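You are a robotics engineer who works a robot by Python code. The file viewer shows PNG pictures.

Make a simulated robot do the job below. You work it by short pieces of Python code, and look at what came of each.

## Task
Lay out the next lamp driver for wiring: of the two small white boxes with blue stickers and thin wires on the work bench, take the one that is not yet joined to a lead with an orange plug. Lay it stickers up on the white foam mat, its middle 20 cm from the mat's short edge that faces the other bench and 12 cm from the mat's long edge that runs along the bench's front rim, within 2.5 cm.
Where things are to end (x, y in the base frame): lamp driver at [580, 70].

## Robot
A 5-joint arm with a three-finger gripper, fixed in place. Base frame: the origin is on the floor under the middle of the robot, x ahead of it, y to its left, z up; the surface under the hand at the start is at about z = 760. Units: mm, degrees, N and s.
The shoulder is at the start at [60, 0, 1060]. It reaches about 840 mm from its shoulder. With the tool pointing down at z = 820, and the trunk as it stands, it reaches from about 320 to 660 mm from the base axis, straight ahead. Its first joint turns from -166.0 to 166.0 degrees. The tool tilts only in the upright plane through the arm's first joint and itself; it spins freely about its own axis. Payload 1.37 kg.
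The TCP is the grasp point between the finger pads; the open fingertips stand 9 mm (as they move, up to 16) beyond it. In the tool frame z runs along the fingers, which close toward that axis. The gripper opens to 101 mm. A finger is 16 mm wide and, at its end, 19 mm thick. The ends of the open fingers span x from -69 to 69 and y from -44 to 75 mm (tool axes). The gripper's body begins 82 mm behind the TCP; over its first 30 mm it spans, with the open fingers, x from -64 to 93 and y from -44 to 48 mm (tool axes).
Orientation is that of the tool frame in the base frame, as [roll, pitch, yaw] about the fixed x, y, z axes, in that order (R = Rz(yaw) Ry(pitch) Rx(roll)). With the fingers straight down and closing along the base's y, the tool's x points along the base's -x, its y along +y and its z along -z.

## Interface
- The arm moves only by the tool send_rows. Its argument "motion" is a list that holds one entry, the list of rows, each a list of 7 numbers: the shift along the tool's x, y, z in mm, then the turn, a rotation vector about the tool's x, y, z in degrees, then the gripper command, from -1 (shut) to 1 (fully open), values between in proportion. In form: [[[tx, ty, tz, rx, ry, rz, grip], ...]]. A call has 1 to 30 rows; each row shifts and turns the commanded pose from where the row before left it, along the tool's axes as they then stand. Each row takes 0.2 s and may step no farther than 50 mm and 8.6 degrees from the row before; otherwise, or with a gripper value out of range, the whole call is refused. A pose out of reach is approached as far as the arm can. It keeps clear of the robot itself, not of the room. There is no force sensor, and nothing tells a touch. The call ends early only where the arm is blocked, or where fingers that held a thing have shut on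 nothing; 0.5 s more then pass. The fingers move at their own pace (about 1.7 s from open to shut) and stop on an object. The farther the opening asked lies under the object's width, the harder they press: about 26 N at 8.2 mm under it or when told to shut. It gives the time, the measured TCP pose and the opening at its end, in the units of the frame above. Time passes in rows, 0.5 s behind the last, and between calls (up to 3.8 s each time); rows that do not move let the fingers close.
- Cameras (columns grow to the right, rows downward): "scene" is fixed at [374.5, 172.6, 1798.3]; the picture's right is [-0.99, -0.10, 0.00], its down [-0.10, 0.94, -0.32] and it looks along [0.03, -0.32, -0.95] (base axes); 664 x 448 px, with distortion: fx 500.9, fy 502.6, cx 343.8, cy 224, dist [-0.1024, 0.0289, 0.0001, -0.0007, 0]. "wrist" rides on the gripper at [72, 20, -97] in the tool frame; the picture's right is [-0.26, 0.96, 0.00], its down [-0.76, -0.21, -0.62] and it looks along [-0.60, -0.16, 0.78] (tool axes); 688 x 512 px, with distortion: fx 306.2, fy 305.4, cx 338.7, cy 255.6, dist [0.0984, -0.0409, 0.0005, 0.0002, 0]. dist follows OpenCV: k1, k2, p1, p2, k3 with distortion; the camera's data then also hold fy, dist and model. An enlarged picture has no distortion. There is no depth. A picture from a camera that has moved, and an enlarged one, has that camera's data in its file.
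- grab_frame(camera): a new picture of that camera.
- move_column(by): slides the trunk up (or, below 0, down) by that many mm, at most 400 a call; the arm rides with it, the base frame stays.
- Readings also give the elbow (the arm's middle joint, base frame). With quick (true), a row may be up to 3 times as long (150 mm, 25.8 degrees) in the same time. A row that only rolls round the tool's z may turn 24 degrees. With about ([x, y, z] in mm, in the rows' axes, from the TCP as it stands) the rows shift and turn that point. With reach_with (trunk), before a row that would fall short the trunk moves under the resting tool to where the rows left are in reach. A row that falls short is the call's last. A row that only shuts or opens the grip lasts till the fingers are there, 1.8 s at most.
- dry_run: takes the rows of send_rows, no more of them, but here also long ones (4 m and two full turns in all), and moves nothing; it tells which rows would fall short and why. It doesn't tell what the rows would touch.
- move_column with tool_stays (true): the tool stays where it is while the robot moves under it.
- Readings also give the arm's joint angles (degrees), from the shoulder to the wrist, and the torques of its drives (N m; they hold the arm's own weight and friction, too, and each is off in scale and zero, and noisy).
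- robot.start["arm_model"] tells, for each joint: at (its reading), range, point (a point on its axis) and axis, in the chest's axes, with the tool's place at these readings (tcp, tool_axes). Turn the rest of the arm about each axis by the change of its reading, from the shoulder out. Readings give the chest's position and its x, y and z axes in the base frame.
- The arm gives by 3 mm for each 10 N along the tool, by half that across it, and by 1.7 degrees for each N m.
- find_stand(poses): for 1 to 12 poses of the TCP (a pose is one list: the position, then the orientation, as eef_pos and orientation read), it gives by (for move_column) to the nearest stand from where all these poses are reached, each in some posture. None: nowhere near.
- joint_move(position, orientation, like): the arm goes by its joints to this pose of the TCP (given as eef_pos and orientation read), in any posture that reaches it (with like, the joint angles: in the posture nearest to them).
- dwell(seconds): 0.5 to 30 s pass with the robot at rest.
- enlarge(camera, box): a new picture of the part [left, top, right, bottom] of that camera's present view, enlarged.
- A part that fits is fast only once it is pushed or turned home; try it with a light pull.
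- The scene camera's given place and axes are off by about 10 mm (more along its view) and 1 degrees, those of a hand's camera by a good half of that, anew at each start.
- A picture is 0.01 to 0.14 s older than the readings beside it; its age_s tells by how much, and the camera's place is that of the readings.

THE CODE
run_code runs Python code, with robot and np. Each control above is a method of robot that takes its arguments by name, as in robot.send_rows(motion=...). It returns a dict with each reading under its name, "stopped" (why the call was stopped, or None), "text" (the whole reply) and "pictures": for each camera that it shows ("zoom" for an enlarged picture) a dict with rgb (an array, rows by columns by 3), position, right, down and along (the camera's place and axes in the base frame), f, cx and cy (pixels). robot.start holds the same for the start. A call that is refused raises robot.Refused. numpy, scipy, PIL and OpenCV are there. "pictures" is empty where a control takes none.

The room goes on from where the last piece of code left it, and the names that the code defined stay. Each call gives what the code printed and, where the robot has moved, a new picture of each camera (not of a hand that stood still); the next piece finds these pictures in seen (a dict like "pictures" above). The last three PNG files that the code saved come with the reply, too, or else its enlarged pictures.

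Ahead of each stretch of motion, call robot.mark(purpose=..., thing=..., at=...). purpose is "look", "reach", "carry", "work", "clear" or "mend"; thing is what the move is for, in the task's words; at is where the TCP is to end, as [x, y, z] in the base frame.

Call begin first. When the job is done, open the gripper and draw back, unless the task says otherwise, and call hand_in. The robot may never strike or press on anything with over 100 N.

Request:
begin()

```text
The code runs in /workdir/runs/start0.
time: 0.0
eef_pos: [219.3, -371.4, 1071.5]
orientation: [179.9, 0.0, -179.9]
finger_gap: 98.3
joint angles: [66.7, 19.7, 0.0, 91.1, 0.0, 69.2, -66.7]
joint torques: [0.19, -13.74, -1.01, -7.26, 0.07, -0.15, 0.2]
elbow: [115.4, -133.6, 1366.0]
trunk travel left (down, up): [-459.0, 131.0]
chest position: [-1.2, -1.0, 1059.7]
chest axes: [[1.0, 0.0, 0.0007], [0.0, 1.0, 0.0002], [-0.0007, -0.0002, 1.0]]
at 0 s; pictures: scene, wrist
```

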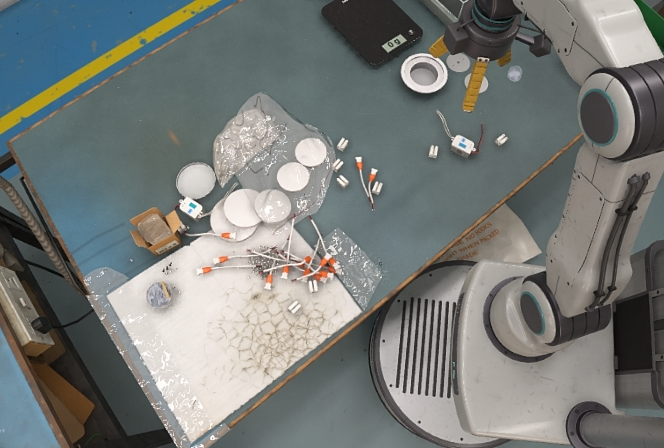

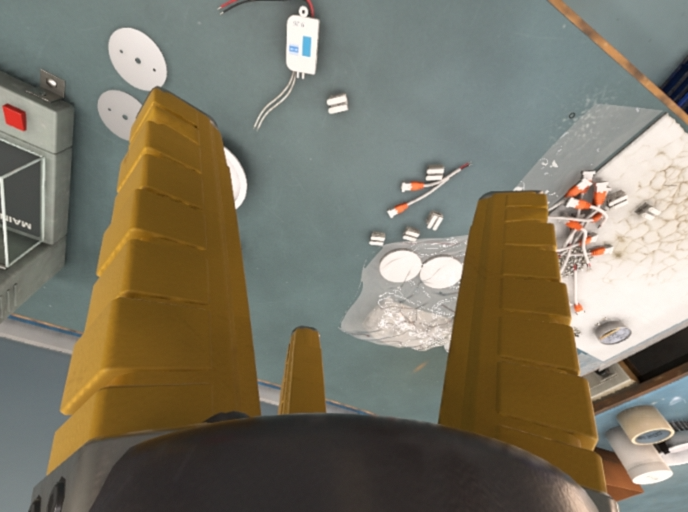

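```python
from PIL import Image
import cv2
s=robot.start
print({k:v for k,v in s.items() if k not in('pictures',)})
for c,p in s['pictures'].items():
    print(c,{k:v for k,v in p.items() if k!='rgb'})
def zoom(cam,box,name):
    r=robot.enlarge(camera=cam,box=box); p=r['pictures']['zoom']
    Image.fromarray(p['rgb']).save(name); print({k:v for k,v in p.items() if k!='rgb'},p['rgb'].shape); return p
z1=zoom('scene',[410,90,530,180],'z1.png')
z2=zoom('scene',[140,170,280,275],'z2.png')
z3=zoom('scene',[70,190,400,448],'z3.png')
```

```text
{'stopped': None, 'text': 'time: 0.0\neef_pos: [219.3, -371.4, 1071.5]\norientation: [179.9, 0.0, -179.9]\nfinger_gap: 98.3\njoint angles: [66.7, 19.7, 0.0, 91.1, 0.0, 69.2, -66.7]\njoint torques: [0.19, -13.74, -1.01, -7.26, 0.07, -0.15, 0.2]\nelbow: [115.4, -133.6, 1366.0]\ntrunk travel left (down, up): [-459.0, 131.0]\nchest position: [-1.2, -1.0, 1059.7]\nchest axes: [[1.0, 0.0, 0.0007], [0.0, 1.0, 0.0002], [-0.0007, -0.0002, 1.0]]', 'time': 0.0, 'eef_pos': [219.3, -371.4, 1071.5], 'orientation': [179.9, 0.0, -179.9], 'finger_gap': 98.3, 'joint angles': [66.7, 19.7, 0.0, 91.1, 0.0, 69.2, -66.7], 'joint torques': [0.19, -13.74, -1.01, -7.26, 0.07, -0.15, 0.2], 'elbow': [115.4, -133.6, 1366.0], 'trunk travel left (down, up)': [-459.0, 131.0], 'chest position': [-1.2, -1.0, 1059.7], 'chest axes': [[1.0, 0.0, 0.0007], [0.0, 1.0, 0.0002], [-0.0007, -0.0002, 1.0]], 'arm_model': {'at': [66.66, 19.71, 0.0, 91.09, 0.0, 69.2, -66.66], 'range': [[-164.0, 164.0], [-84.0, 118.0], [0.0, 0.0], [2.0, 147.0], [0.0, 0.0], [-115.0, 115.0], [-172.0, 172.0]], 'point': [[60.6, 0.2, -156.3], [60.8, 0.2, 0.0], [74.4, -31.1, 95.4], [119.2, -134.5, 306.2], [155.3, -218.3, 309.0], [221.5, -371.9, 245.4], [221.5, -371.9, 175.4]], 'axis': [[-0.0007, -0.0002,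 -1.0], [0.9182, 0.3962, -0.0007], [0.0, 0.0, 0.0], [0.9182, 0.3962, -0.0007], [0.0, 0.0, 0.0], [0.9182, 0.3962, -0.0007], [-0.0008, -0.0001, -1.0]], 'slides': [False, False, False, False, False, False, False], 'tcp': [221.4, -371.9, 10.5], 'tool_axes': [[-1.0, 0.0001, 0.0008], [0.0001, 1.0, -0.0001], [-0.0008, -0.0001, -1.0]]}}
scene {'position': array([ 374.5,  172.6, 1798.3]), 'right': array([-0.9946, -0.1034,  0.    ]), 'down': array([-0.0981,  0.943 , -0.3181]), 'along': array([ 0.0329, -0.3164, -0.9481]), 'f': 500.9, 'cx': 343.8, 'cy': 224.0, 'fy': 502.6, 'dist': array([-1.024e-01,  2.890e-02,  1.000e-04, -7.000e-04,  0.000e+00]), 'model': 'radial', 'age_s': 0.027}
wrist {'position': array([ 147.9, -351.4, 1167.3]), 'right': array([ 2.650e-01,  9.643e-01, -2.000e-04]), 'down': array([ 0.7557, -0.2076,  0.6211]), 'along': array([ 0.5989, -0.1648, -0.7837]), 'f': 306.2, 'cx': 338.7, 'cy': 255.6, 'fy': 305.4, 'dist': array([ 0.0984, -0.0409,  0.0005,  0.0002,  0.    ]), 'model': 'radial', 'age_s': 0.04}
{'position': array([ 374.5,  172.6, 1798.3]), 'right': array([-0.9946, -0.1034,  0.    ]), 'down': array([-0.0981,  0.943 , -0.3181]), 'along': array([ 0.0329, -0.3164, -0.9481]), 'f': 2419.5, 'cx': -288.1, 'cy': 659.2, 'age_s': 0.027} (447, 664, 3)
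{'position': array([ 374.5,  172.6, 1798.3]), 'right': array([-0.9946, -0.1034,  0.    ]), 'down': array([-0.0981,  0.943 , -0.3181]), 'along': array([ 0.0329, -0.3164, -0.9481]), 'f': 2102.5, 'cx': 901.1, 'cy': 229.7, 'age_s': 0.027} (447, 664, 3)
{'position': array([ 374.5,  172.6, 1798.3]), 'right': array([-0.9946, -0.1034,  0.    ]), 'down': array([-0.0981,  0.943 , -0.3181]), 'along': array([ 0.0329, -0.3164, -0.9481]), 'f': 832.5, 'cx': 522.6, 'cy': 57.8, 'age_s': 0.027} (447, 664, 3)
at 0 s; pictures: z1.png, z2.png, z3.png
```

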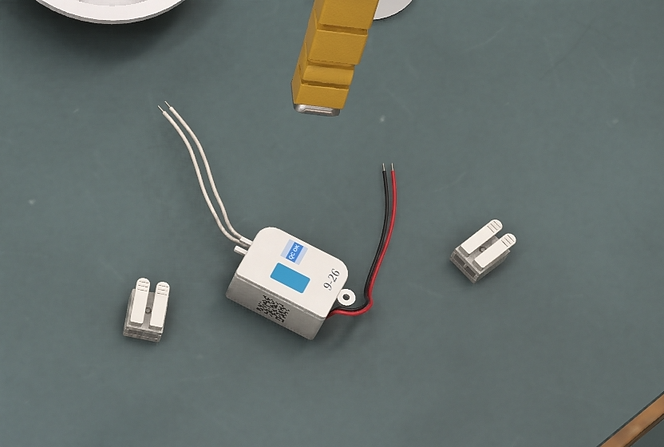

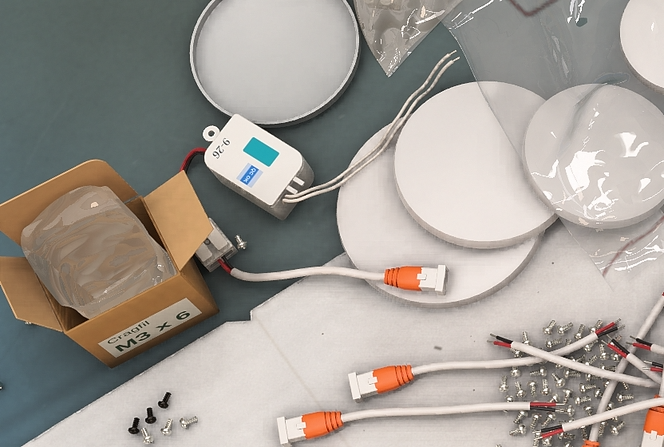

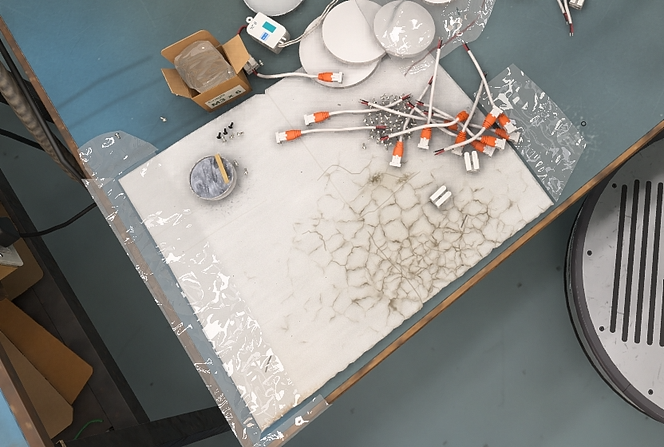

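```python
def ray(p,uv):
    uv=np.array(uv,float)
    if 'dist' in p and p.get('dist') is not None:
        K=np.array([[p['f'],0,p['cx']],[0,p.get('fy',p['f']),p['cy']],[0,0,1]])
        n=cv2.undistortPoints(uv.reshape(1,1,2),K,np.array(p['dist'])).ravel()
    else: n=(uv-[p['cx'],p['cy']])/p['f']
    d=n[0]*np.array(p['right'])+n[1]*np.array(p['down'])+np.array(p['along'])
    return np.array(p['position']),d/np.linalg.norm(d)
def unp(p,uv,z):
    o,d=ray(p,uv); return o+d*(z-o[2])/d[2]
def proj(p,X):
    v=np.array(X,float)-p['position']; c=np.array([v@p['right'],v@p['down'],v@p['along']])
    K=np.array([[p['f'],0,p['cx']],[0,p.get('fy',p['f']),p['cy']],[0,0,1]])
    return cv2.projectPoints(c.reshape(1,3),np.zeros(3),np.zeros(3),K,np.array(p.get('dist',np.zeros(5))))[0].ravel()
def tri(a):
    A=np.zeros((3,3));b=np.zeros(3)
    for p,uv in a:
        o,d=ray(p,uv);M=np.eye(3)-np.outer(d,d);A+=M;b+=M@o
    X=np.linalg.solve(A,b)
    return X,[round(float(np.linalg.norm(np.cross(X-ray(p,uv)[0],ray(p,uv)[1]))),1) for p,uv in a]
np.set_printoptions(precision=1,suppress=True)
S0=s['pictures']['scene'];W0=s['pictures']['wrist']
for n,uv in dict(c_front_far=(262,432),c_front_near=(553,204),c_back_far=(119,180),conn=(441,196),tin=(213,177)).items():
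    print(n,unp(z3,uv,763))
print(proj(z3,[580,70,763]),proj(S0,[580,70,763]))
w1=zoom('wrist',[210,0,390,135],'w1.png')
z4=zoom('scene',[437,122,497,167],'z4.png')
z5=zoom('scene',[170,280,350,448],'z5.png')
```

```text
c_front_far [659.3 305.3 763. ]
c_front_near [353.2  13.2 763. ]
c_back_far [895.6  39.5 763. ]
conn [492.5  17.7 763. ]
tin [779.5  23.7 763. ]
[364.6 231. ] [249.4 327.8]
{'position': array([ 147.9, -351.4, 1167.3]), 'right': array([ 0.3,  1. , -0. ]), 'down': array([ 0.8, -0.2,  0.6]), 'along': array([ 0.6, -0.2, -0.8]), 'f': 1197.8, 'cx': 490.3, 'cy': 964.6, 'age_s': 0.04} (510, 688, 3)
{'position': array([ 374.5,  172.6, 1798.3]), 'right': array([-1. , -0.1,  0. ]), 'down': array([-0.1,  0.9, -0.3]), 'along': array([ 0. , -0.3, -0.9]), 'f': 4866.8, 'cx': -878.1, 'cy': 1001.8, 'age_s': 0.027} (447, 664, 3)
{'position': array([ 374.5,  172.6, 1798.3]), 'right': array([-1. , -0.1,  0. ]), 'down': array([-0.1,  0.9, -0.3]), 'along': array([ 0. , -0.3, -0.9]), 'f': 1283.2, 'cx': 553.3, 'cy': -143.3, 'age_s': 0.027} (447, 664, 3)
at 0 s; pictures: w1.png, z4.png, z5.png
```

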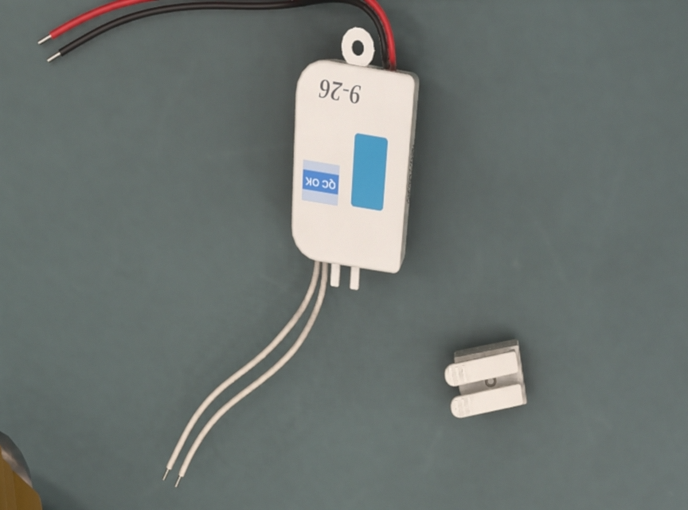

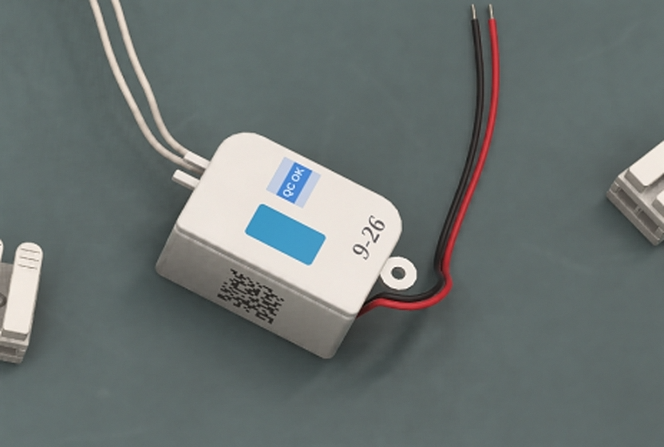

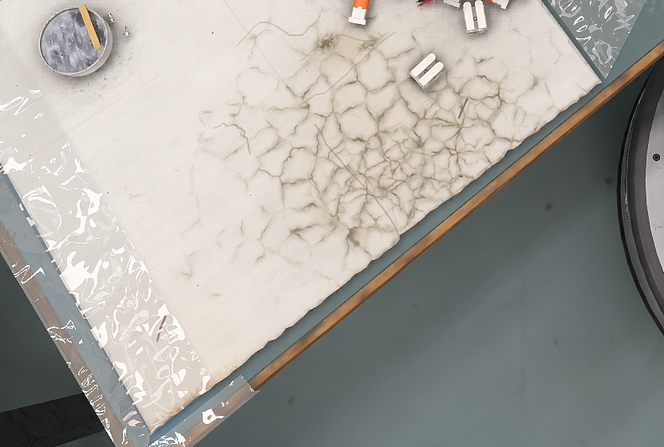

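```python
pairs=dict(
 hole=((358,47),(398,273)),
 st1=((355,133),(326,236)),st2=((388,137),(310,266)),st3=((383,211),(244,231)),st4=((351,207),(261,203)),
 cA=((415,74),(355,316)),cB=((399,272),(175,225)),
 red=((39,42),(491,5)),blk=((48,61),(473,5)))
for n,(a,b) in pairs.items():
    print(n,tri([(w1,a),(z4,b)]),unp(w1,a,783),unp(z4,b,783))
print(tri([(w1,(164,479)),(z1,(159,105))]),tri([(w1,(177,487)),(z1,(165,101))]))
for z in (755,760,765): print(z,unp(z4,(329,360),z),unp(z4,(155,269),z))
w2=zoom('wrist',[500,70,688,380],'w2.png')
w3=zoom('wrist',[340,140,500,260],'w3.png')
z6=zoom('scene',[300,125,420,215],'z6.png')
```

```text
hole (array([ 138.3, -383.1,  772.5]), [7.5, 7.5]) [ 145.1 -385.7  783. ] [ 134.1 -373.9  783. ]
st1 (array([ 155.8, -389.3,  776.7]), [7.4, 7.4]) [ 161.9 -392.4  783. ] [ 150.9 -381.8  783. ]
st2 (array([ 159.1, -381.2,  776.3]), [7.2, 7.2]) [ 165.1 -384.3  783. ] [ 154.4 -373.6  783. ]
st3 (array([ 174.9, -387.3,  779.4]), [7.0, 7.0]) [ 180.5 -390.9  783. ] [ 169.9 -381.1  783. ]
st4 (array([ 171.4, -395.3,  779.5]), [7.4, 7.4]) [ 177.3 -399.   783. ] [ 166.2 -388.8  783. ]
cA (array([ 147.9, -370.5,  773.2]), [7.3, 7.3]) [ 154.2 -373.3  783. ] [ 143.8 -361.8  783. ]
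cB (array([ 190.5, -387.6,  779. ]), [6.8, 6.8]) [ 195.6 -391.2  783. ] [ 185.9 -381.   783. ]
red (array([ 114.1, -466.3,  758.6]), [8.1, 8.1]) [ 122.6 -463.5  783. ] [ 113.7 -446.8  783. ]
blk (array([ 118.6, -465.6,  759.2]), [8.1, 8.1]) [ 126.7 -463.2  783. ] [ 117.9 -446.3  783. ]
(array([ 227.5, -476.5,  776.3]), [5.4, 5.4]) (array([ 227.1, -468.3,  793.1]), [5.3, 5.3])
755 [ 143.2 -364.4  755. ] [ 185.1 -384.1  755. ]
760 [ 144.4 -361.8  760. ] [ 186.  -381.4  760. ]
765 [ 145.5 -359.2  765. ] [ 186.9 -378.8  765. ]
{'position': array([ 147.9, -351.4, 1167.3]), 'right': array([ 0.3,  1. , -0. ]), 'down': array([ 0.8, -0.2,  0.6]), 'along': array([ 0.6, -0.2, -0.8]), 'f': 522.1, 'cx': 112.2, 'cy': 304.0, 'age_s': 0.04} (510, 688, 3)
{'position': array([ 147.9, -351.4, 1167.3]), 'right': array([ 0.3,  1. , -0. ]), 'down': array([ 0.8, -0.2,  0.6]), 'along': array([ 0.6, -0.2, -0.8]), 'f': 1312.5, 'cx': 3.5, 'cy': 490.7, 'age_s': 0.04} (510, 688, 3)
{'position': array([ 374.5,  172.6, 1798.3]), 'right': array([-1. , -0.1,  0. ]), 'down': array([-0.1,  0.9, -0.3]), 'along': array([ 0. , -0.3, -0.9]), 'f': 2478.6, 'cx': 250.9, 'cy': 491.4, 'age_s': 0.027} (447, 664, 3)
at 0 s; pictures: w2.png, w3.png, z6.png
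```

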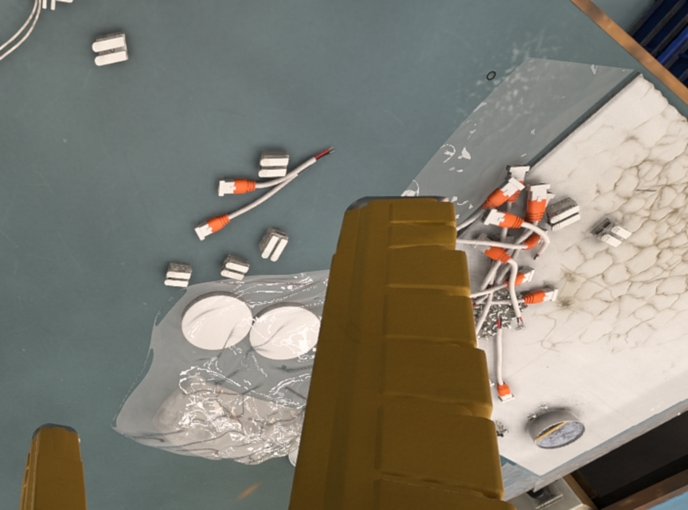

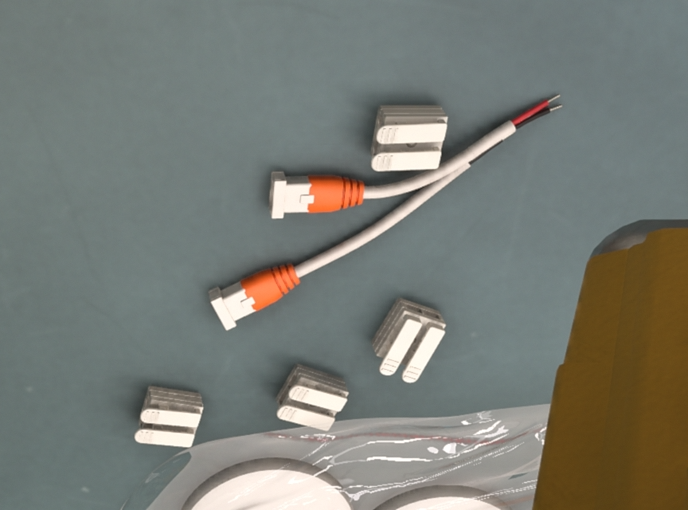

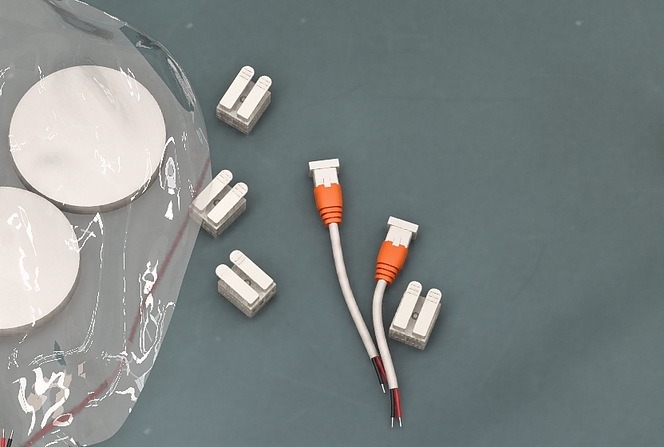

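```python
from scipy.spatial.transform import Rotation as Rot
def Rof(o): return Rot.from_euler('xyz',o,degrees=True).as_matrix()
def Rdown(yaw): return Rot.from_euler('z',yaw,degrees=True).as_matrix()@np.diag([-1.,1,-1])
def topview(p,c,z,half=110,sc=3):
    n=int(2*half*sc); xs=c[0]-half+np.arange(n)/sc; ys=c[1]+half-np.arange(n)/sc
    X,Y=np.meshgrid(xs,ys); P=np.stack([X,Y,np.full_like(X,z)],-1).reshape(-1,3)-p['position']
    C=P@np.array([p['right'],p['down'],p['along']]).T
    K=np.array([[p['f'],0,p['cx']],[0,p.get('fy',p['f']),p['cy']],[0,0,1]])
    uv=cv2.projectPoints(C,np.zeros(3),np.zeros(3),K,np.array(p.get('dist',np.zeros(5))))[0].reshape(n,n,2).astype(np.float32)
    im=cv2.remap(p['rgb'],uv[...,0],uv[...,1],cv2.INTER_CUBIC)
    f=lambda q:(int(round((q[0]-c[0]+half)*sc)),int(round((c[1]+half-q[1])*sc)))
    return im,f
def draw_f(im,f,t,yaw,r,col):
    for a in (90,210,330):
        d=np.array([np.cos(np.radians(a+yaw)),np.sin(np.radians(a+yaw))]);e=np.array([-d[1],d[0]])
        q=[t[:2]+d*r+8*e,t[:2]+d*(r+22)+8*e,t[:2]+d*(r+22)-8*e,t[:2]+d*r-8*e]
        cv2.polylines(im,[np.array([f(x) for x in q])],True,col,1)
    cv2.circle(im,f(t),2,col,-1)
ctr=np.array([168.5,-396.9]);b=np.array([0.402,0.916]);g=ctr+8*b
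im,f=topview(W0,ctr,780)
draw_f(im,f,g,36.3,24,(255,0,0));draw_f(im,f,g,36.3,34,(0,255,0))
Image.fromarray(im).save('top.png')
def rows_from(cur,poses):
    p=np.array(cur['eef_pos'],float);R=Rof(cur['orientation']);out=[]
    for q,yaw,gr in poses:
        R2=Rdown(yaw);t=R.T@(np.array(q)-p);rv=Rot.from_matrix(R.T@R2).as_rotvec(degrees=True)
        out.append([float(x) for x in (*t,*rv,gr)]);p=np.array(q,float);R=R2
    return out
ease=lambda t:0.5-0.5*np.cos(np.pi*t)
G=lambda mm:mm/101*2-1
def eul(yaw): return list(Rot.from_matrix(Rdown(yaw)).as_euler('xyz',degrees=True))
print(robot.find_stand(poses=[[170,-388,778]+eul(36.3),[580,70,780]+eul(110),[580,70,900]+eul(110)])['text'])
print(robot.dry_run(motion=[rows_from(s,[([170,-388,845],36.3,.35),([170,-388,778],36.3,.35),([170,-388,880],36.3,.35),([440,-260,900],75,.35),([580,70,880],110,.35),([580,70,780],110,.35)])])['text'])
```

```text
by: 0.0
every row is in reach
at 0 s; pictures: scene, wrist, top.png
```

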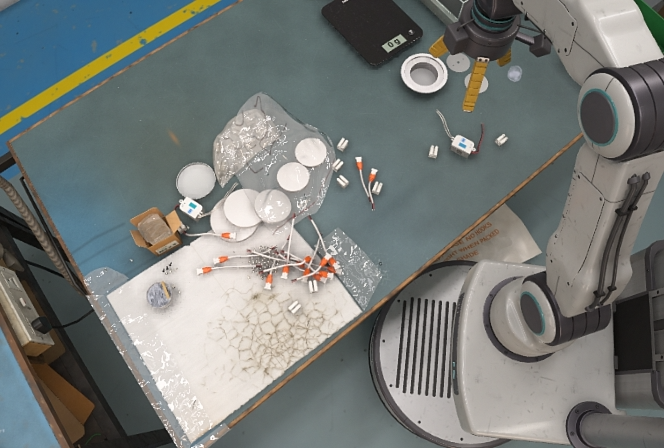

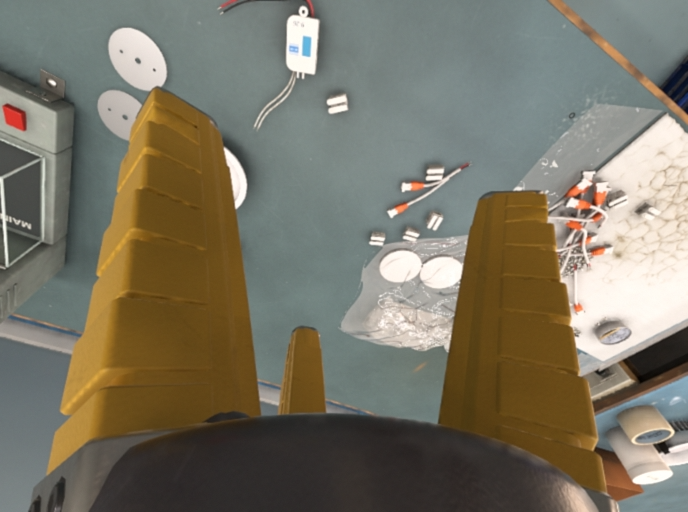

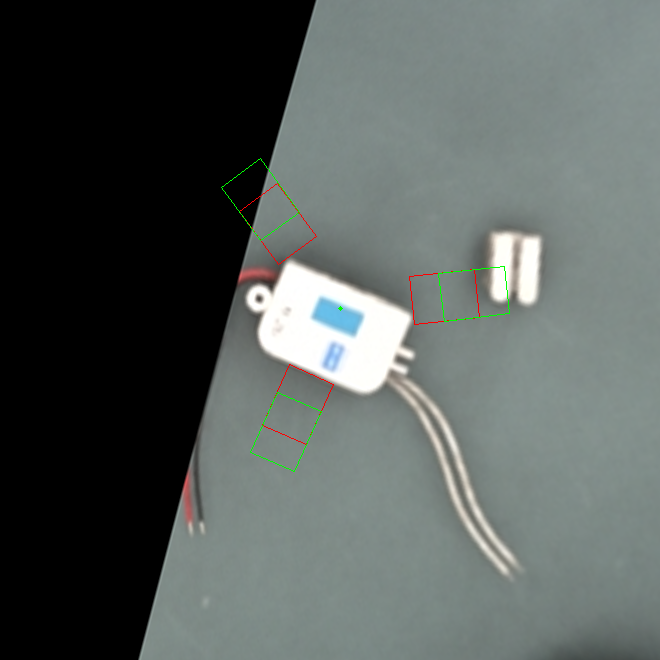

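```python
def brief(r): print({k:r[k] for k in('stopped','time','eef_pos','orientation','finger_gap','joint angles','joint torques','chest position')})
p0=np.array(s['eef_pos']);p1=np.array([169.,-388,835]);N=10
poses=[(p0+(p1-p0)*ease(i/N),36.3*ease(i/N),1+(G(59)-1)*min(1,i/7)) for i in range(1,N+1)]
robot.mark(purpose='reach',thing='lamp driver without a lead',at=[169,-388,778])
r1=robot.send_rows(motion=[rows_from(s,poses)]);brief(r1)
```

```text
{'stopped': None, 'time': 3.0, 'eef_pos': [169.6, -388.7, 831.8], 'orientation': [179.9, 0.1, -143.7], 'finger_gap': 57.3, 'joint angles': [74.1, 42.2, 0.0, 110.6, 0.0, 27.2, -110.3], 'joint torques': [-0.39, -17.01, -0.88, -3.7, 0.05, -0.16, 0.23], 'chest position': [-1.3, -1.3, 1059.7]}
at 3 s; pictures: scene, wrist
```

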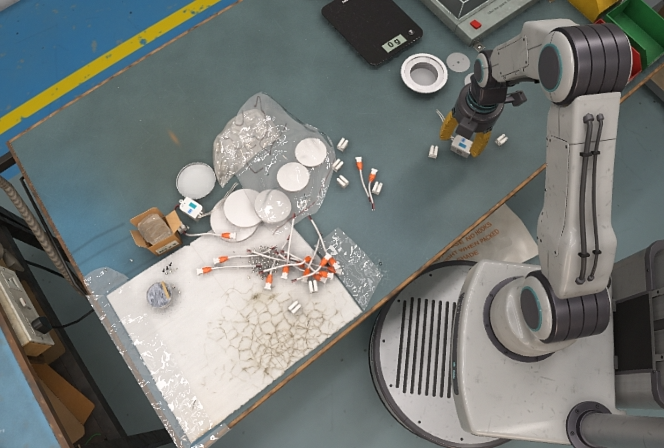

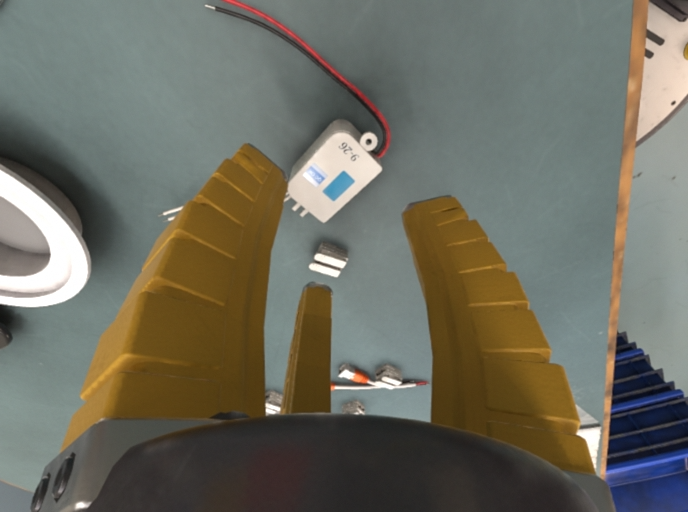

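```python
W1=seen['wrist'];S1=seen['scene']
np.set_printoptions(precision=3,suppress=True)
w4=zoom('wrist',[250,110,490,300],'w4.png')
w5=zoom('wrist',[140,0,440,230],'w5.png')
z7=zoom('scene',[420,95,520,170],'z7.png')
```

```text
{'position': array([ 100.1, -414.1,  929.7]), 'right': array([-0.357,  0.934, -0.001]), 'down': array([0.732, 0.28 , 0.621]), 'along': array([ 0.581,  0.221, -0.784]), 'f': 832.1, 'cx': 262.4, 'cy': 388.9, 'age_s': 0.047} (510, 688, 3)
{'position': array([ 100.1, -414.1,  929.7]), 'right': array([-0.357,  0.934, -0.001]), 'down': array([0.732, 0.28 , 0.621]), 'along': array([ 0.581,  0.221, -0.784]), 'f': 709.2, 'cx': 450.7, 'cy': 567.3, 'age_s': 0.047} (510, 688, 3)
{'position': array([ 374.5,  172.6, 1798.3]), 'right': array([-0.995, -0.103,  0.   ]), 'down': array([-0.098,  0.943, -0.318]), 'along': array([ 0.033, -0.316, -0.948]), 'f': 2904.5, 'cx': -411.0, 'cy': 760.1, 'age_s': 0.034} (447, 664, 3)
at 3 s; pictures: w4.png, w5.png, z7.png
```

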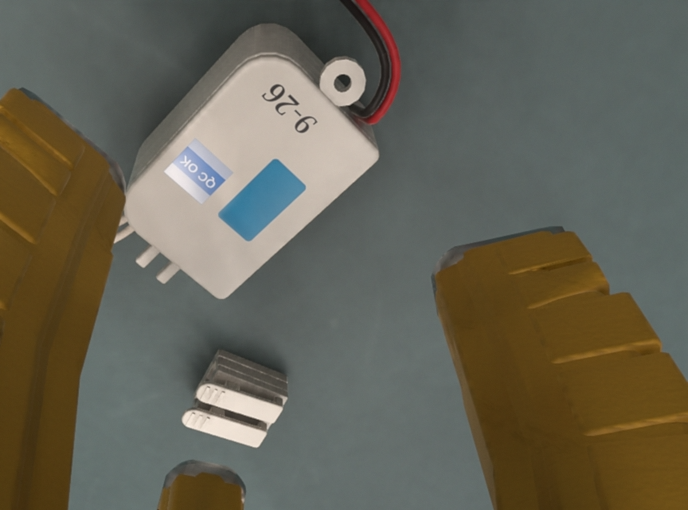

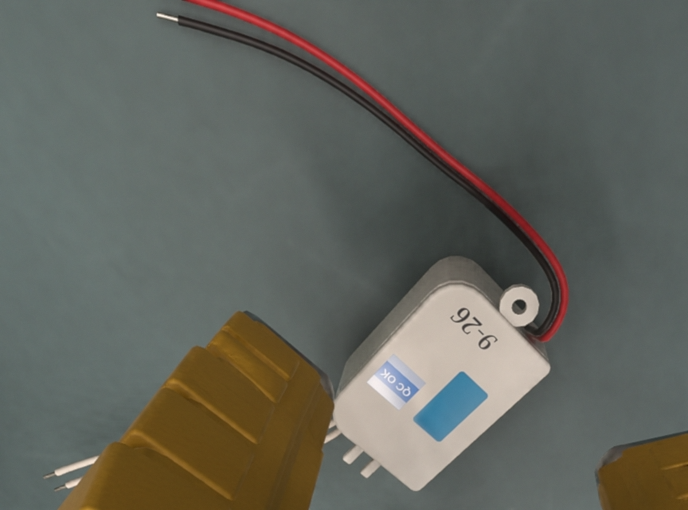

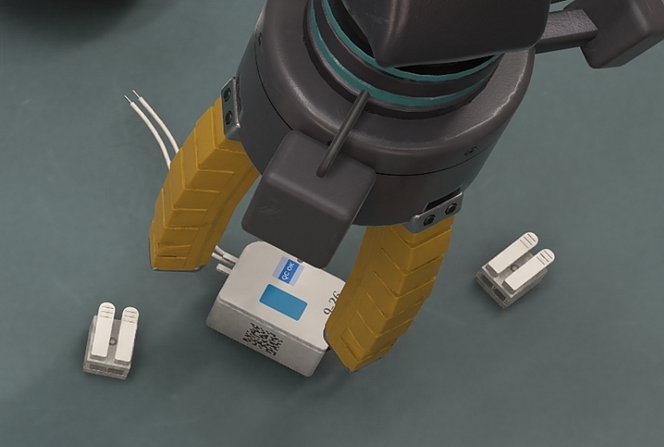

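```python
w6=zoom('wrist',[215,130,335,220],'w6.png')
w7=zoom('wrist',[375,175,495,265],'w7.png')
w8=zoom('wrist',[265,230,385,320],'w8.png')
```

```text
{'position': array([ 100.1, -414.1,  929.7]), 'right': array([-0.357,  0.934, -0.001]), 'down': array([0.732, 0.28 , 0.621]), 'along': array([ 0.581,  0.221, -0.784]), 'f': 1754.2, 'cx': 703.5, 'cy': 711.1, 'age_s': 0.047} (510, 688, 3)
{'position': array([ 100.1, -414.1,  929.7]), 'right': array([-0.357,  0.934, -0.001]), 'down': array([0.732, 0.28 , 0.621]), 'along': array([ 0.581,  0.221, -0.784]), 'f': 1741.9, 'cx': -193.5, 'cy': 456.2, 'age_s': 0.047} (510, 688, 3)
{'position': array([ 100.1, -414.1,  929.7]), 'right': array([-0.357,  0.934, -0.001]), 'down': array([0.732, 0.28 , 0.621]), 'along': array([ 0.581,  0.221, -0.784]), 'f': 1735.8, 'cx': 420.6, 'cy': 145.2, 'age_s': 0.047} (510, 688, 3)
at 3 s; pictures: w6.png, w7.png, w8.png
```

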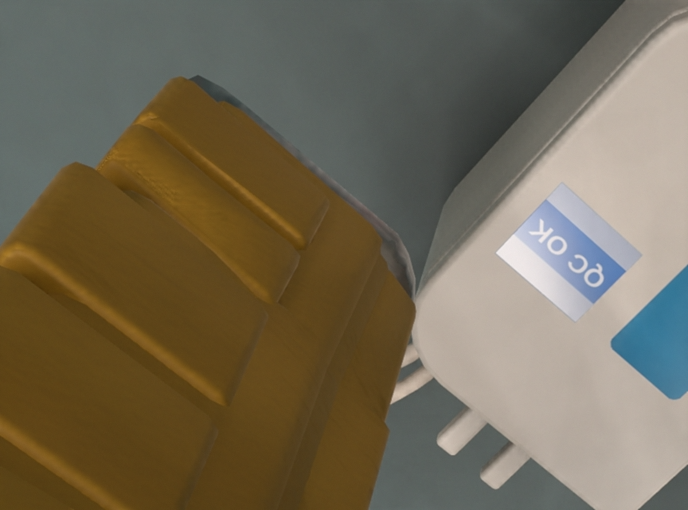

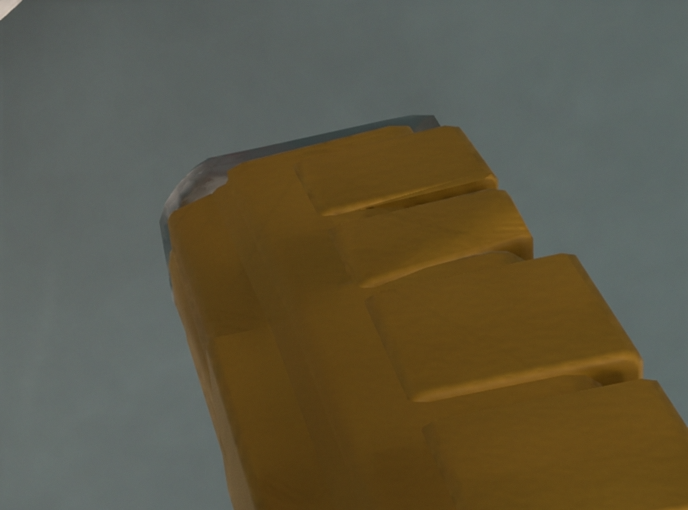

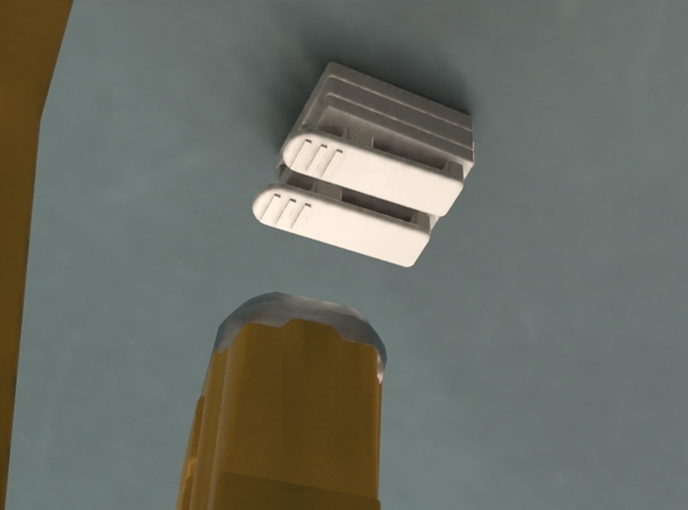

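```python
w9=zoom('wrist',[320,340,440,430],'w9.png')
z8=zoom('scene',[390,0,530,100],'z8.png')
Image.fromarray(cv2.resize(W0['rgb'][0:200,0:260],None,fx=3,fy=3,interpolation=cv2.INTER_CUBIC)).save('W0c.png')
```

```text
{'position': array([ 100.1, -414.1,  929.7]), 'right': array([-0.357,  0.934, -0.001]), 'down': array([0.732, 0.28 , 0.621]), 'along': array([ 0.581,  0.221, -0.784]), 'f': 1783.5, 'cx': 107.8, 'cy': -483.1, 'age_s': 0.047} (510, 688, 3)
{'position': array([ 374.5,  172.6, 1798.3]), 'right': array([-0.995, -0.103,  0.   ]), 'down': array([-0.098,  0.943, -0.318]), 'along': array([ 0.033, -0.316, -0.948]), 'f': 2100.8, 'cx': -170.0, 'cy': 968.9, 'age_s': 0.034} (447, 664, 3)
at 3 s; pictures: w9.png, z8.png, W0c.png
```

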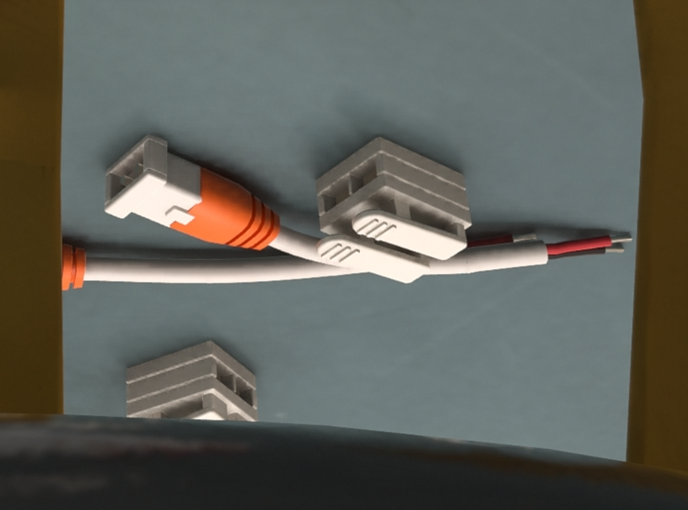

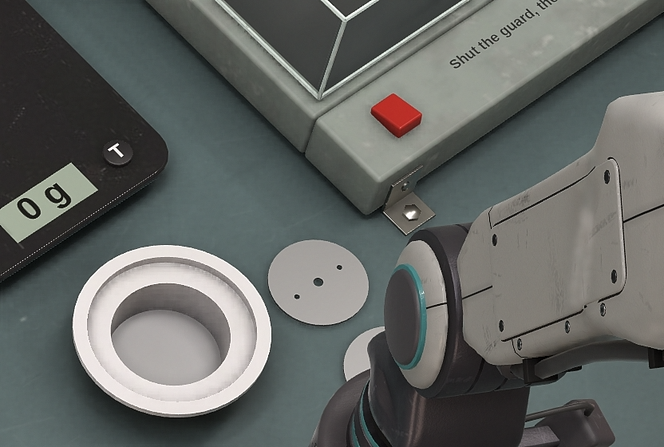

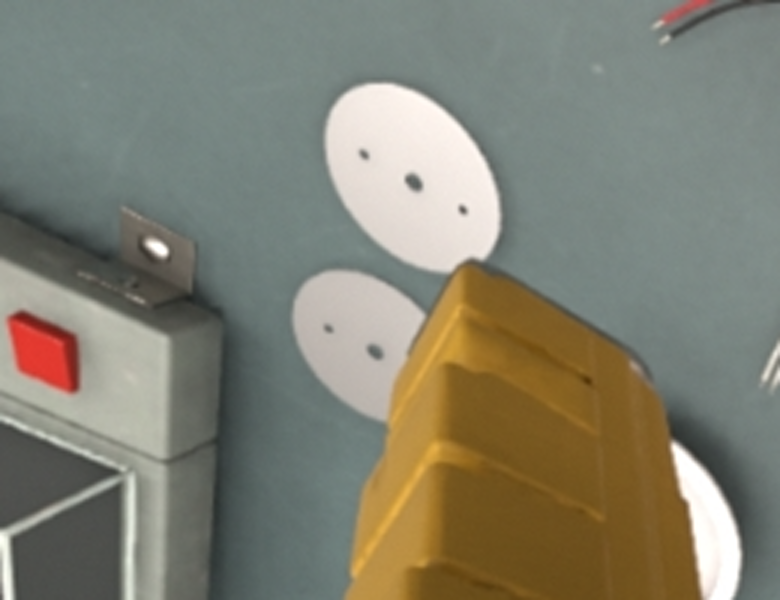

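```python
from scipy.optimize import least_squares
c3=lambda x,y:((x+.5)/3-.5,(y+.5)/3-.5)
obs=dict(
 hole=[(w1,(358,47)),(z4,(398,273)),(w4,(342.5,83))],
 st1=[(w1,(355,133)),(z4,(326,236)),(w4,(275,157))],
 st2=[(w1,(388,137)),(z4,(310,266)),(w4,(307,187))],
 st3=[(w1,(383,211)),(z4,(244,231)),(w4,(248,242))],
 st4=[(w1,(351,207)),(z4,(261,203)),(w4,(217,214))],
 cA=[(w1,(415,74)),(z4,(355,316)),(w4,(381,157))],
 cB=[(w1,(399,272)),(z4,(175,225)),(w4,(221,301))],
 blk=[(w1,(48,61)),(z4,(473,5)),(w5,(157,14))],
 wh1=[(w1,(164,479)),(z1,(165,101)),(w5,(43,477))],
 wh2=[(w1,(177,487)),(z1,(159,105)),(w5,(55,490))],
 lr=[(w3,(560,96)),(z6,(401,427)),(w9,(632,237))],
 lb=[(w3,(562,106)),(z6,(392,428)),(w9,(623,249))],
 matn=[(w2,(641,73)),(z5,(603,82))],
 ring=[(w2,(491,75)),(z3,(583,123))],
 disc=[(W0,c3(375,351)),(z8,(318.5,282))],
 disch=[(W0,c3(328,328)),(z8,(339,267))],
 br1=[(W0,c3(122,206)),(z8,(436,214))],
 br2=[(W0,c3(196,241)),(z8,(406,235))],
 mconn=[(w2,(615,235)),(z5,(427,70))],
)
flat={'ring':1,'disc':1,'disch':1,'br1':2,'br2':2}
def corr(p,x):
    k=x[0:6] if p['position'][2]>1700 else x[6:12]
    A=np.array([p['right'],p['down'],p['along']]).T
    B=A@Rot.from_rotvec(k[3:],degrees=True).as_matrix()
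    q=dict(p);q['position']=np.array(p['position'])+A@k[:3];q['right'],q['down'],q['along']=B.T
    return q
def fdir(a): return np.array([np.cos(np.radians(a)),np.sin(np.radians(a)),0]),np.array([-np.sin(np.radians(a)),np.cos(np.radians(a)),0])
R1=Rof(r1['orientation']);T1=np.array(r1['eef_pos'])
def fit(obs,fing=True,extra=None):
    names=list(obs)
    x0=np.concatenate([np.zeros(12),[760,29,13,46,16],*[tri(obs[n])[0] for n in names]])
    def res(x):
        r=list(x[0:3]/[7,7,12])+list(x[3:6]/.7)+list(x[6:9]/[4,4,6])+list(x[9:12]/.45)+[(x[12]-760)/4,(x[13]-30)/1.5,(x[14]-10)/4,(x[15]-46)/2,(x[16]-15)/1.5]
        for i,n in enumerate(names):
            X=x[17+3*i:20+3*i]
            for p,uv in obs[n]:
                r+=list((proj(corr(p,x),X)-uv)/max(.6,np.hypot(1.0 if 'dist' not in p else .4,p['f']*(.0003 if p['position'][2]>1700 else .0015))))
            if n in flat: r.append((X[2]-x[12]-flat[n])/1)
        if fing:
            d,e=fdir(210); r+=list((proj(corr(w8,x),T1+R1@(d*x[13]+[0,0,x[14]]))-(305,297))/10)
            d,e=fdir(330); r+=list((proj(corr(w6,x),T1+R1@(d*x[15]+7*e+[0,0,x[16]]))-(197,75))/15)
            d,e=fdir(90); r+=list((proj(corr(w7,x),T1+R1@(d*x[15]-7*e+[0,0,x[16]]))-(433,115))/15)
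        if extra: r+=extra(x,names)
        return np.array(r)
    o=least_squares(res,x0);sd=np.sqrt(np.diag(np.linalg.inv(o.jac.T@o.jac)))
    print('cost',o.cost,len(o.fun)-len(x0));print(o.x[:17]);print(sd[:17])
    P={n:o.x[17+3*i:20+3*i] for i,n in enumerate(names)}
    for i,n in enumerate(names): print(n,P[n],sd[17+3*i:20+3*i])
    return o.x,P
np.set_printoptions(precision=1,suppress=True,linewidth=150)
xa,Pa=fit(obs,False)
xc,P=fit(obs,True)
```

```text
cost 8.840054686978217 48
[  1.6  -4.8  22.1   0.2   0.1  -0.7   0.3   0.6  -8.5   0.5  -0.2   0.1 758.5  30.   10.   46.   15. ]
[5.4 4.9 5.8 0.3 0.3 0.4 2.1 2.3 2.8 0.2 0.3 0.3 3.2 1.5 4.  2.  1.5]
hole [ 136.9 -384.8  781.6] [1.6 1.8 3.3]
st1 [ 154.  -391.5  783.1] [1.6 1.7 3.3]
st2 [ 157.4 -383.4  783.2] [1.6 1.7 3.3]
st3 [ 172.8 -390.2  783.6] [1.6 1.7 3.3]
st4 [ 169.3 -398.1  783.2] [1.6 1.7 3.3]
cA [ 146.6 -372.2  782.8] [1.6 1.8 3.3]
cB [ 188.4 -390.5  782.8] [1.6 1.7 3.3]
blk [ 116.1 -470.4  759.3] [1.5 1.6 3.7]
wh1 [ 224.3 -482.9  774.2] [1.6 1.6 3.4]
wh2 [ 227.2 -479.8  774.7] [1.6 1.7 3.4]
lr [ 345.3 -220.4  761.3] [2.1 2.2 3.3]
lb [ 349.2 -219.7  761.2] [2.1 2.2 3.4]
matn [347.2  -0.8 762.7] [3.2 2.9 3.7]
ring [ 321.  -105.8  759.5] [2.8 2.5 3.3]
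disc [ 174.8 -632.7  759.6] [2.  2.1 3.4]
disch [ 163.1 -644.7  759.4] [2.1 2.2 3.4]
br1 [ 108.2 -687.4  760.4] [2.4 2.4 3.4]
br2 [ 125.1 -670.4  760.4] [2.3 2.3 3.4]
mconn [484.4   8.3 777.9] [3.3 3.3 4. ]
cost 13.791102787448892 54
[  0.3  -3.4  23.    0.1   0.2  -0.8   1.5  -0.2  -6.    0.7  -0.2   0.  755.6  30.   12.9  50.4  14. ]
[5.2 4.3 4.8 0.3 0.3 0.4 0.9 1.1 2.3 0.1 0.3 0.3 2.5 1.4 2.3 0.9 1.4]
hole [ 136.8 -383.4  778.9] [1.2 0.8 2.5]
st1 [ 153.9 -390.1  780.3] [1.2 0.7 2.5]
st2 [ 157.2 -381.9  780.4] [1.2 0.7 2.4]
st3 [ 172.7 -388.7  780.7] [1.2 0.7 2.4]
st4 [ 169.2 -396.7  780.4] [1.2 0.7 2.5]
cA [ 146.5 -370.8  780. ] [1.2 0.8 2.4]
cB [ 188.3 -389.1  779.9] [1.2 0.7 2.4]
blk [ 116.1 -469.2  756.4] [1.1 0.9 3.1]
wh1 [ 224.4 -481.4  771.2] [1.3 0.8 2.6]
wh2 [ 227.3 -478.3  771.6] [1.3 0.8 2.6]
lr [ 344.9 -218.5  757.6] [1.8 1.5 2.3]
lb [ 348.9 -217.8  757.5] [1.8 1.5 2.3]
matn [346.4   1.4 759.4] [2.8 2.  2.5]
ring [ 320.3 -103.9  756.6] [2.4 1.7 2.5]
disc [ 175.2 -631.3  756.7] [1.7 1.9 2.7]
disch [ 163.5 -643.3  756.5] [1.8 2.  2.7]
br1 [ 108.6 -686.2  757.6] [2.1 2.3 2.7]
br2 [ 125.5 -669.1  757.5] [2.  2.2 2.7]
mconn [483.9  10.8 774.1] [3.  2.5 2.5]
at 3 s; pictures: none, as the robot has not moved
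```

```python
w4c=corr(w4,xc);zt=780.3
a=(P['cB']-P['cA'])[:2];L=np.linalg.norm(a);a/=L;b=np.array([-a[1],a[0]]);mid=(P['cB']+P['cA'])[:2]/2
print(L,np.degrees(np.arctan2(a[1],a[0])))
for uv in [(135,180),(230,74),(300,72),(370,140),(135,232),(210,293)]:
    q=unp(w4c,uv,zt)[:2]-mid;print(uv,round(q@a,1),round(q@b,1))
print('conn',unp(corr(w8,xc),(331,62),755.6),unp(corr(w8,xc),(472,116),755.6))
g=mid-7.7*b;print(g)
im,f=topview(corr(W1,xc),g,zt,75,5)
draw_f(im,f,g,36.3,24,(255,0,0));draw_f(im,f,g,36.3,29,(0,255,0))
for uv in [(331,62),(472,116)]: cv2.circle(im,f(unp(corr(w8,xc),uv,755.6)),3,(0,0,255),-1)
Image.fromarray(im).save('top.png')
print(robot.grab_frame(camera='wrist')['text'])
```

```text
45.64268619676674 -23.533722809974012
(135, 180) 14.1 -31.0
(230, 74) -13.8 -31.5
(300, 72) -22.9 -22.7
(370, 140) -23.4 -4.2
(135, 232) 22.9 -23.9
(210, 293) 22.9 -3.2
conn [ 217.  -380.8  755.6] [ 218.5 -361.1  755.6]
[ 164.3 -387. ]
taken
at 3 s; pictures: top.png
```

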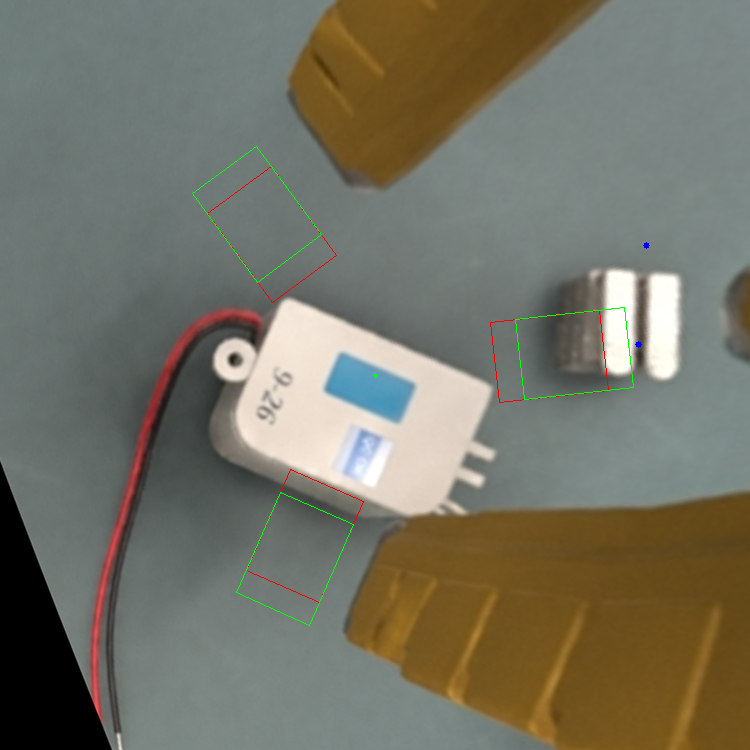

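```python
p0=np.array(r1['eef_pos']);p1=np.array([163.5,-387,779.]);N=6
poses=[]
for i in range(1,N+1):
    q=p0+(p1-p0)*np.array([ease(min(1,i/4))]*2+[ease(i/N)]);poses.append((q,36.4,G(55.5)))
robot.mark(purpose='reach',thing='lamp driver without a lead',at=p1.tolist())
r2=robot.send_rows(motion=[rows_from(r1,poses)]);brief(r2)
wa=zoom('wrist',[230,150,490,345],'wa.png')
za=zoom('scene',[420,110,510,178],'za.png')
```

```text
{'stopped': None, 'time': 4.5, 'eef_pos': [163.4, -388.0, 782.2], 'orientation': [-179.6, -0.1, -143.7], 'finger_gap': 54.8, 'joint angles': [74.8, 49.4, 0.0, 111.2, 0.0, 19.0, -111.0], 'joint torques': [-0.38, -17.69, -0.82, -3.08, 0.04, -0.22, 0.24], 'chest position': [-1.3, -1.4, 1059.7]}
{'position': array([  95.1, -412.4,  879.5]), 'right': array([-0.4,  0.9, -0. ]), 'down': array([0.7, 0.3, 0.6]), 'along': array([ 0.6,  0.2, -0.8]), 'f': 805.9, 'cx': 290.4, 'cy': 275.6, 'age_s': 0.027} (510, 688, 3)
{'position': array([ 374.5,  172.6, 1798.3]), 'right': array([-1. , -0.1,  0. ]), 'down': array([-0.1,  0.9, -0.3]), 'along': array([ 0. , -0.3, -0.9]), 'f': 3217.8, 'cx': -456.8, 'cy': 742.4, 'age_s': 0.047} (447, 664, 3)
at 5 s; pictures: scene, wrist, wa.png, za.png
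```

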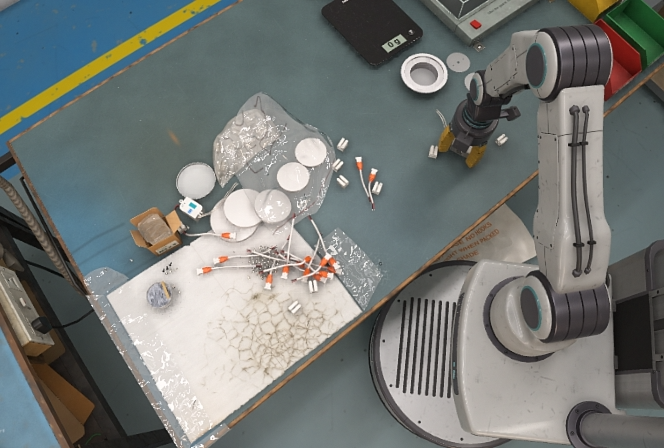

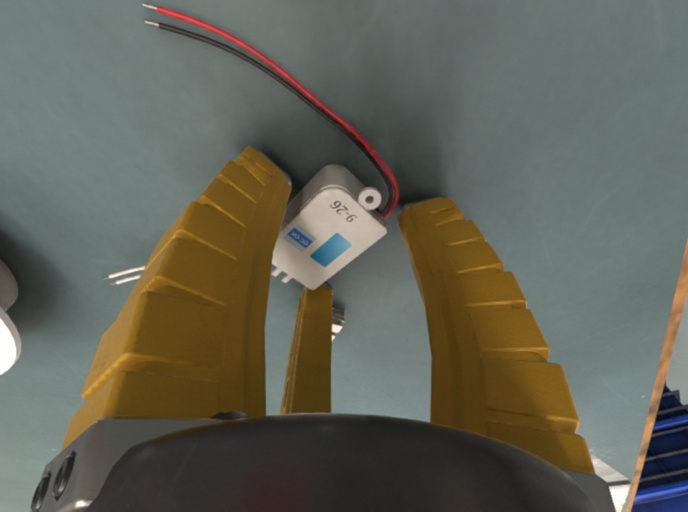

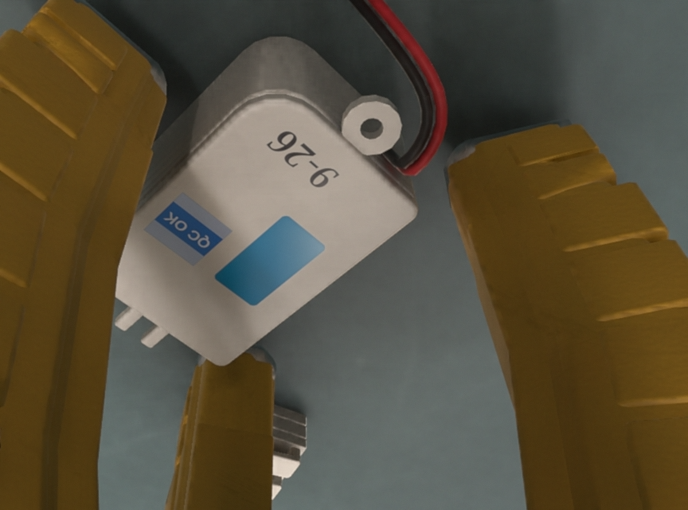

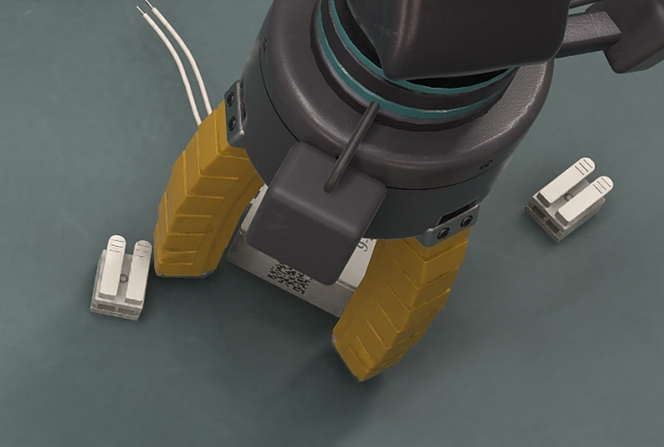

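```python
W2=seen['wrist']
for n,uv in dict(hole=(372,128),st1=(287,213),st2=(328,247),st3=(255,307),st4=(213,276),cA=(420,212),cB=(223,368)).items(): obs[n].append((wa,uv))
obs['blk'].append((W2,(144.5,21.5)))
xc,P=fit(obs,True)
```

```text
cost 32.84635253509609 70
[ -3.   -9.9  26.8  -0.    0.4  -0.6   1.1  -0.5  -5.3   0.6  -0.5   0.2 757.   30.4  13.5  50.2  14.1]
[5.  4.1 4.7 0.3 0.3 0.3 0.8 1.1 2.  0.1 0.2 0.2 2.4 1.4 2.2 0.8 1.4]
hole [ 136.8 -384.5  781.6] [0.9 0.6 2. ]
st1 [ 153.5 -391.1  782.9] [0.9 0.6 2. ]
st2 [ 156.9 -383.1  783. ] [0.9 0.6 2. ]
st3 [ 172.2 -389.8  783.2] [0.9 0.6 2. ]
st4 [ 168.7 -397.8  782.9] [0.9 0.6 2. ]
cA [ 146.5 -372.3  782.4] [0.9 0.6 2. ]
cB [ 187.8 -390.3  782.4] [0.9 0.6 2. ]
blk [ 115.9 -468.4  761. ] [0.9 0.8 2.2]
wh1 [ 223.2 -482.3  772.7] [1.  0.7 2.2]
wh2 [ 226.2 -479.1  773.1] [1.  0.7 2.2]
lr [ 344.7 -221.9  758.3] [1.5 1.2 2.1]
lb [ 348.6 -221.2  758.2] [1.5 1.2 2.1]
matn [347.4  -3.  760. ] [2.5 1.7 2.4]
ring [ 320.8 -107.7  757.9] [2.1 1.4 2.3]
disc [ 173.5 -631.7  758.1] [1.5 1.7 2.5]
disch [ 161.8 -643.7  757.9] [1.6 1.8 2.5]
br1 [ 106.9 -686.2  758.9] [1.8 2.  2.6]
br2 [ 123.8 -669.2  758.8] [1.7 1.9 2.5]
mconn [484.4   5.8 774.6] [2.7 2.3 2.5]
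at 5 s; pictures: none, as the robot has not moved
```

```python
robot.mark(purpose='reach',thing='lamp driver without a lead',at=[163.5,-387.5,779])
r3=robot.send_rows(motion=[[[0,0,3,0,0,0,G(55.5)],[0,0,0,0,0,0,G(36)],[0,0,0,0,0,0,G(36)]]]);brief(r3)
wb=zoom('wrist',[230,150,490,345],'wb.png')
zb=zoom('scene',[420,110,510,178],'zb.png')
```

```text
{'stopped': None, 'time': 6.5, 'eef_pos': [165.0, -388.1, 778.2], 'orientation': [-179.6, -0.1, -143.7], 'finger_gap': 38.1, 'joint angles': [74.9, 49.8, 0.0, 111.1, 0.0, 18.7, -111.2], 'joint torques': [0.68, -16.39, -0.82, -3.41, 0.08, -0.07, 0.27], 'chest position': [-1.3, -1.3, 1059.6]}
{'position': array([  93.8, -413.2,  874.7]), 'right': array([-0.4,  0.9, -0. ]), 'down': array([0.7, 0.3, 0.6]), 'along': array([ 0.6,  0.2, -0.8]), 'f': 805.9, 'cx': 290.4, 'cy': 275.6, 'age_s': 0.048} (510, 688, 3)
{'position': array([ 374.5,  172.6, 1798.3]), 'right': array([-1. , -0.1,  0. ]), 'down': array([-0.1,  0.9, -0.3]), 'along': array([ 0. , -0.3, -0.9]), 'f': 3217.8, 'cx': -456.8, 'cy': 742.4, 'age_s': 0.035} (447, 664, 3)
at 6 s; pictures: scene, wrist, wb.png, zb.png
```

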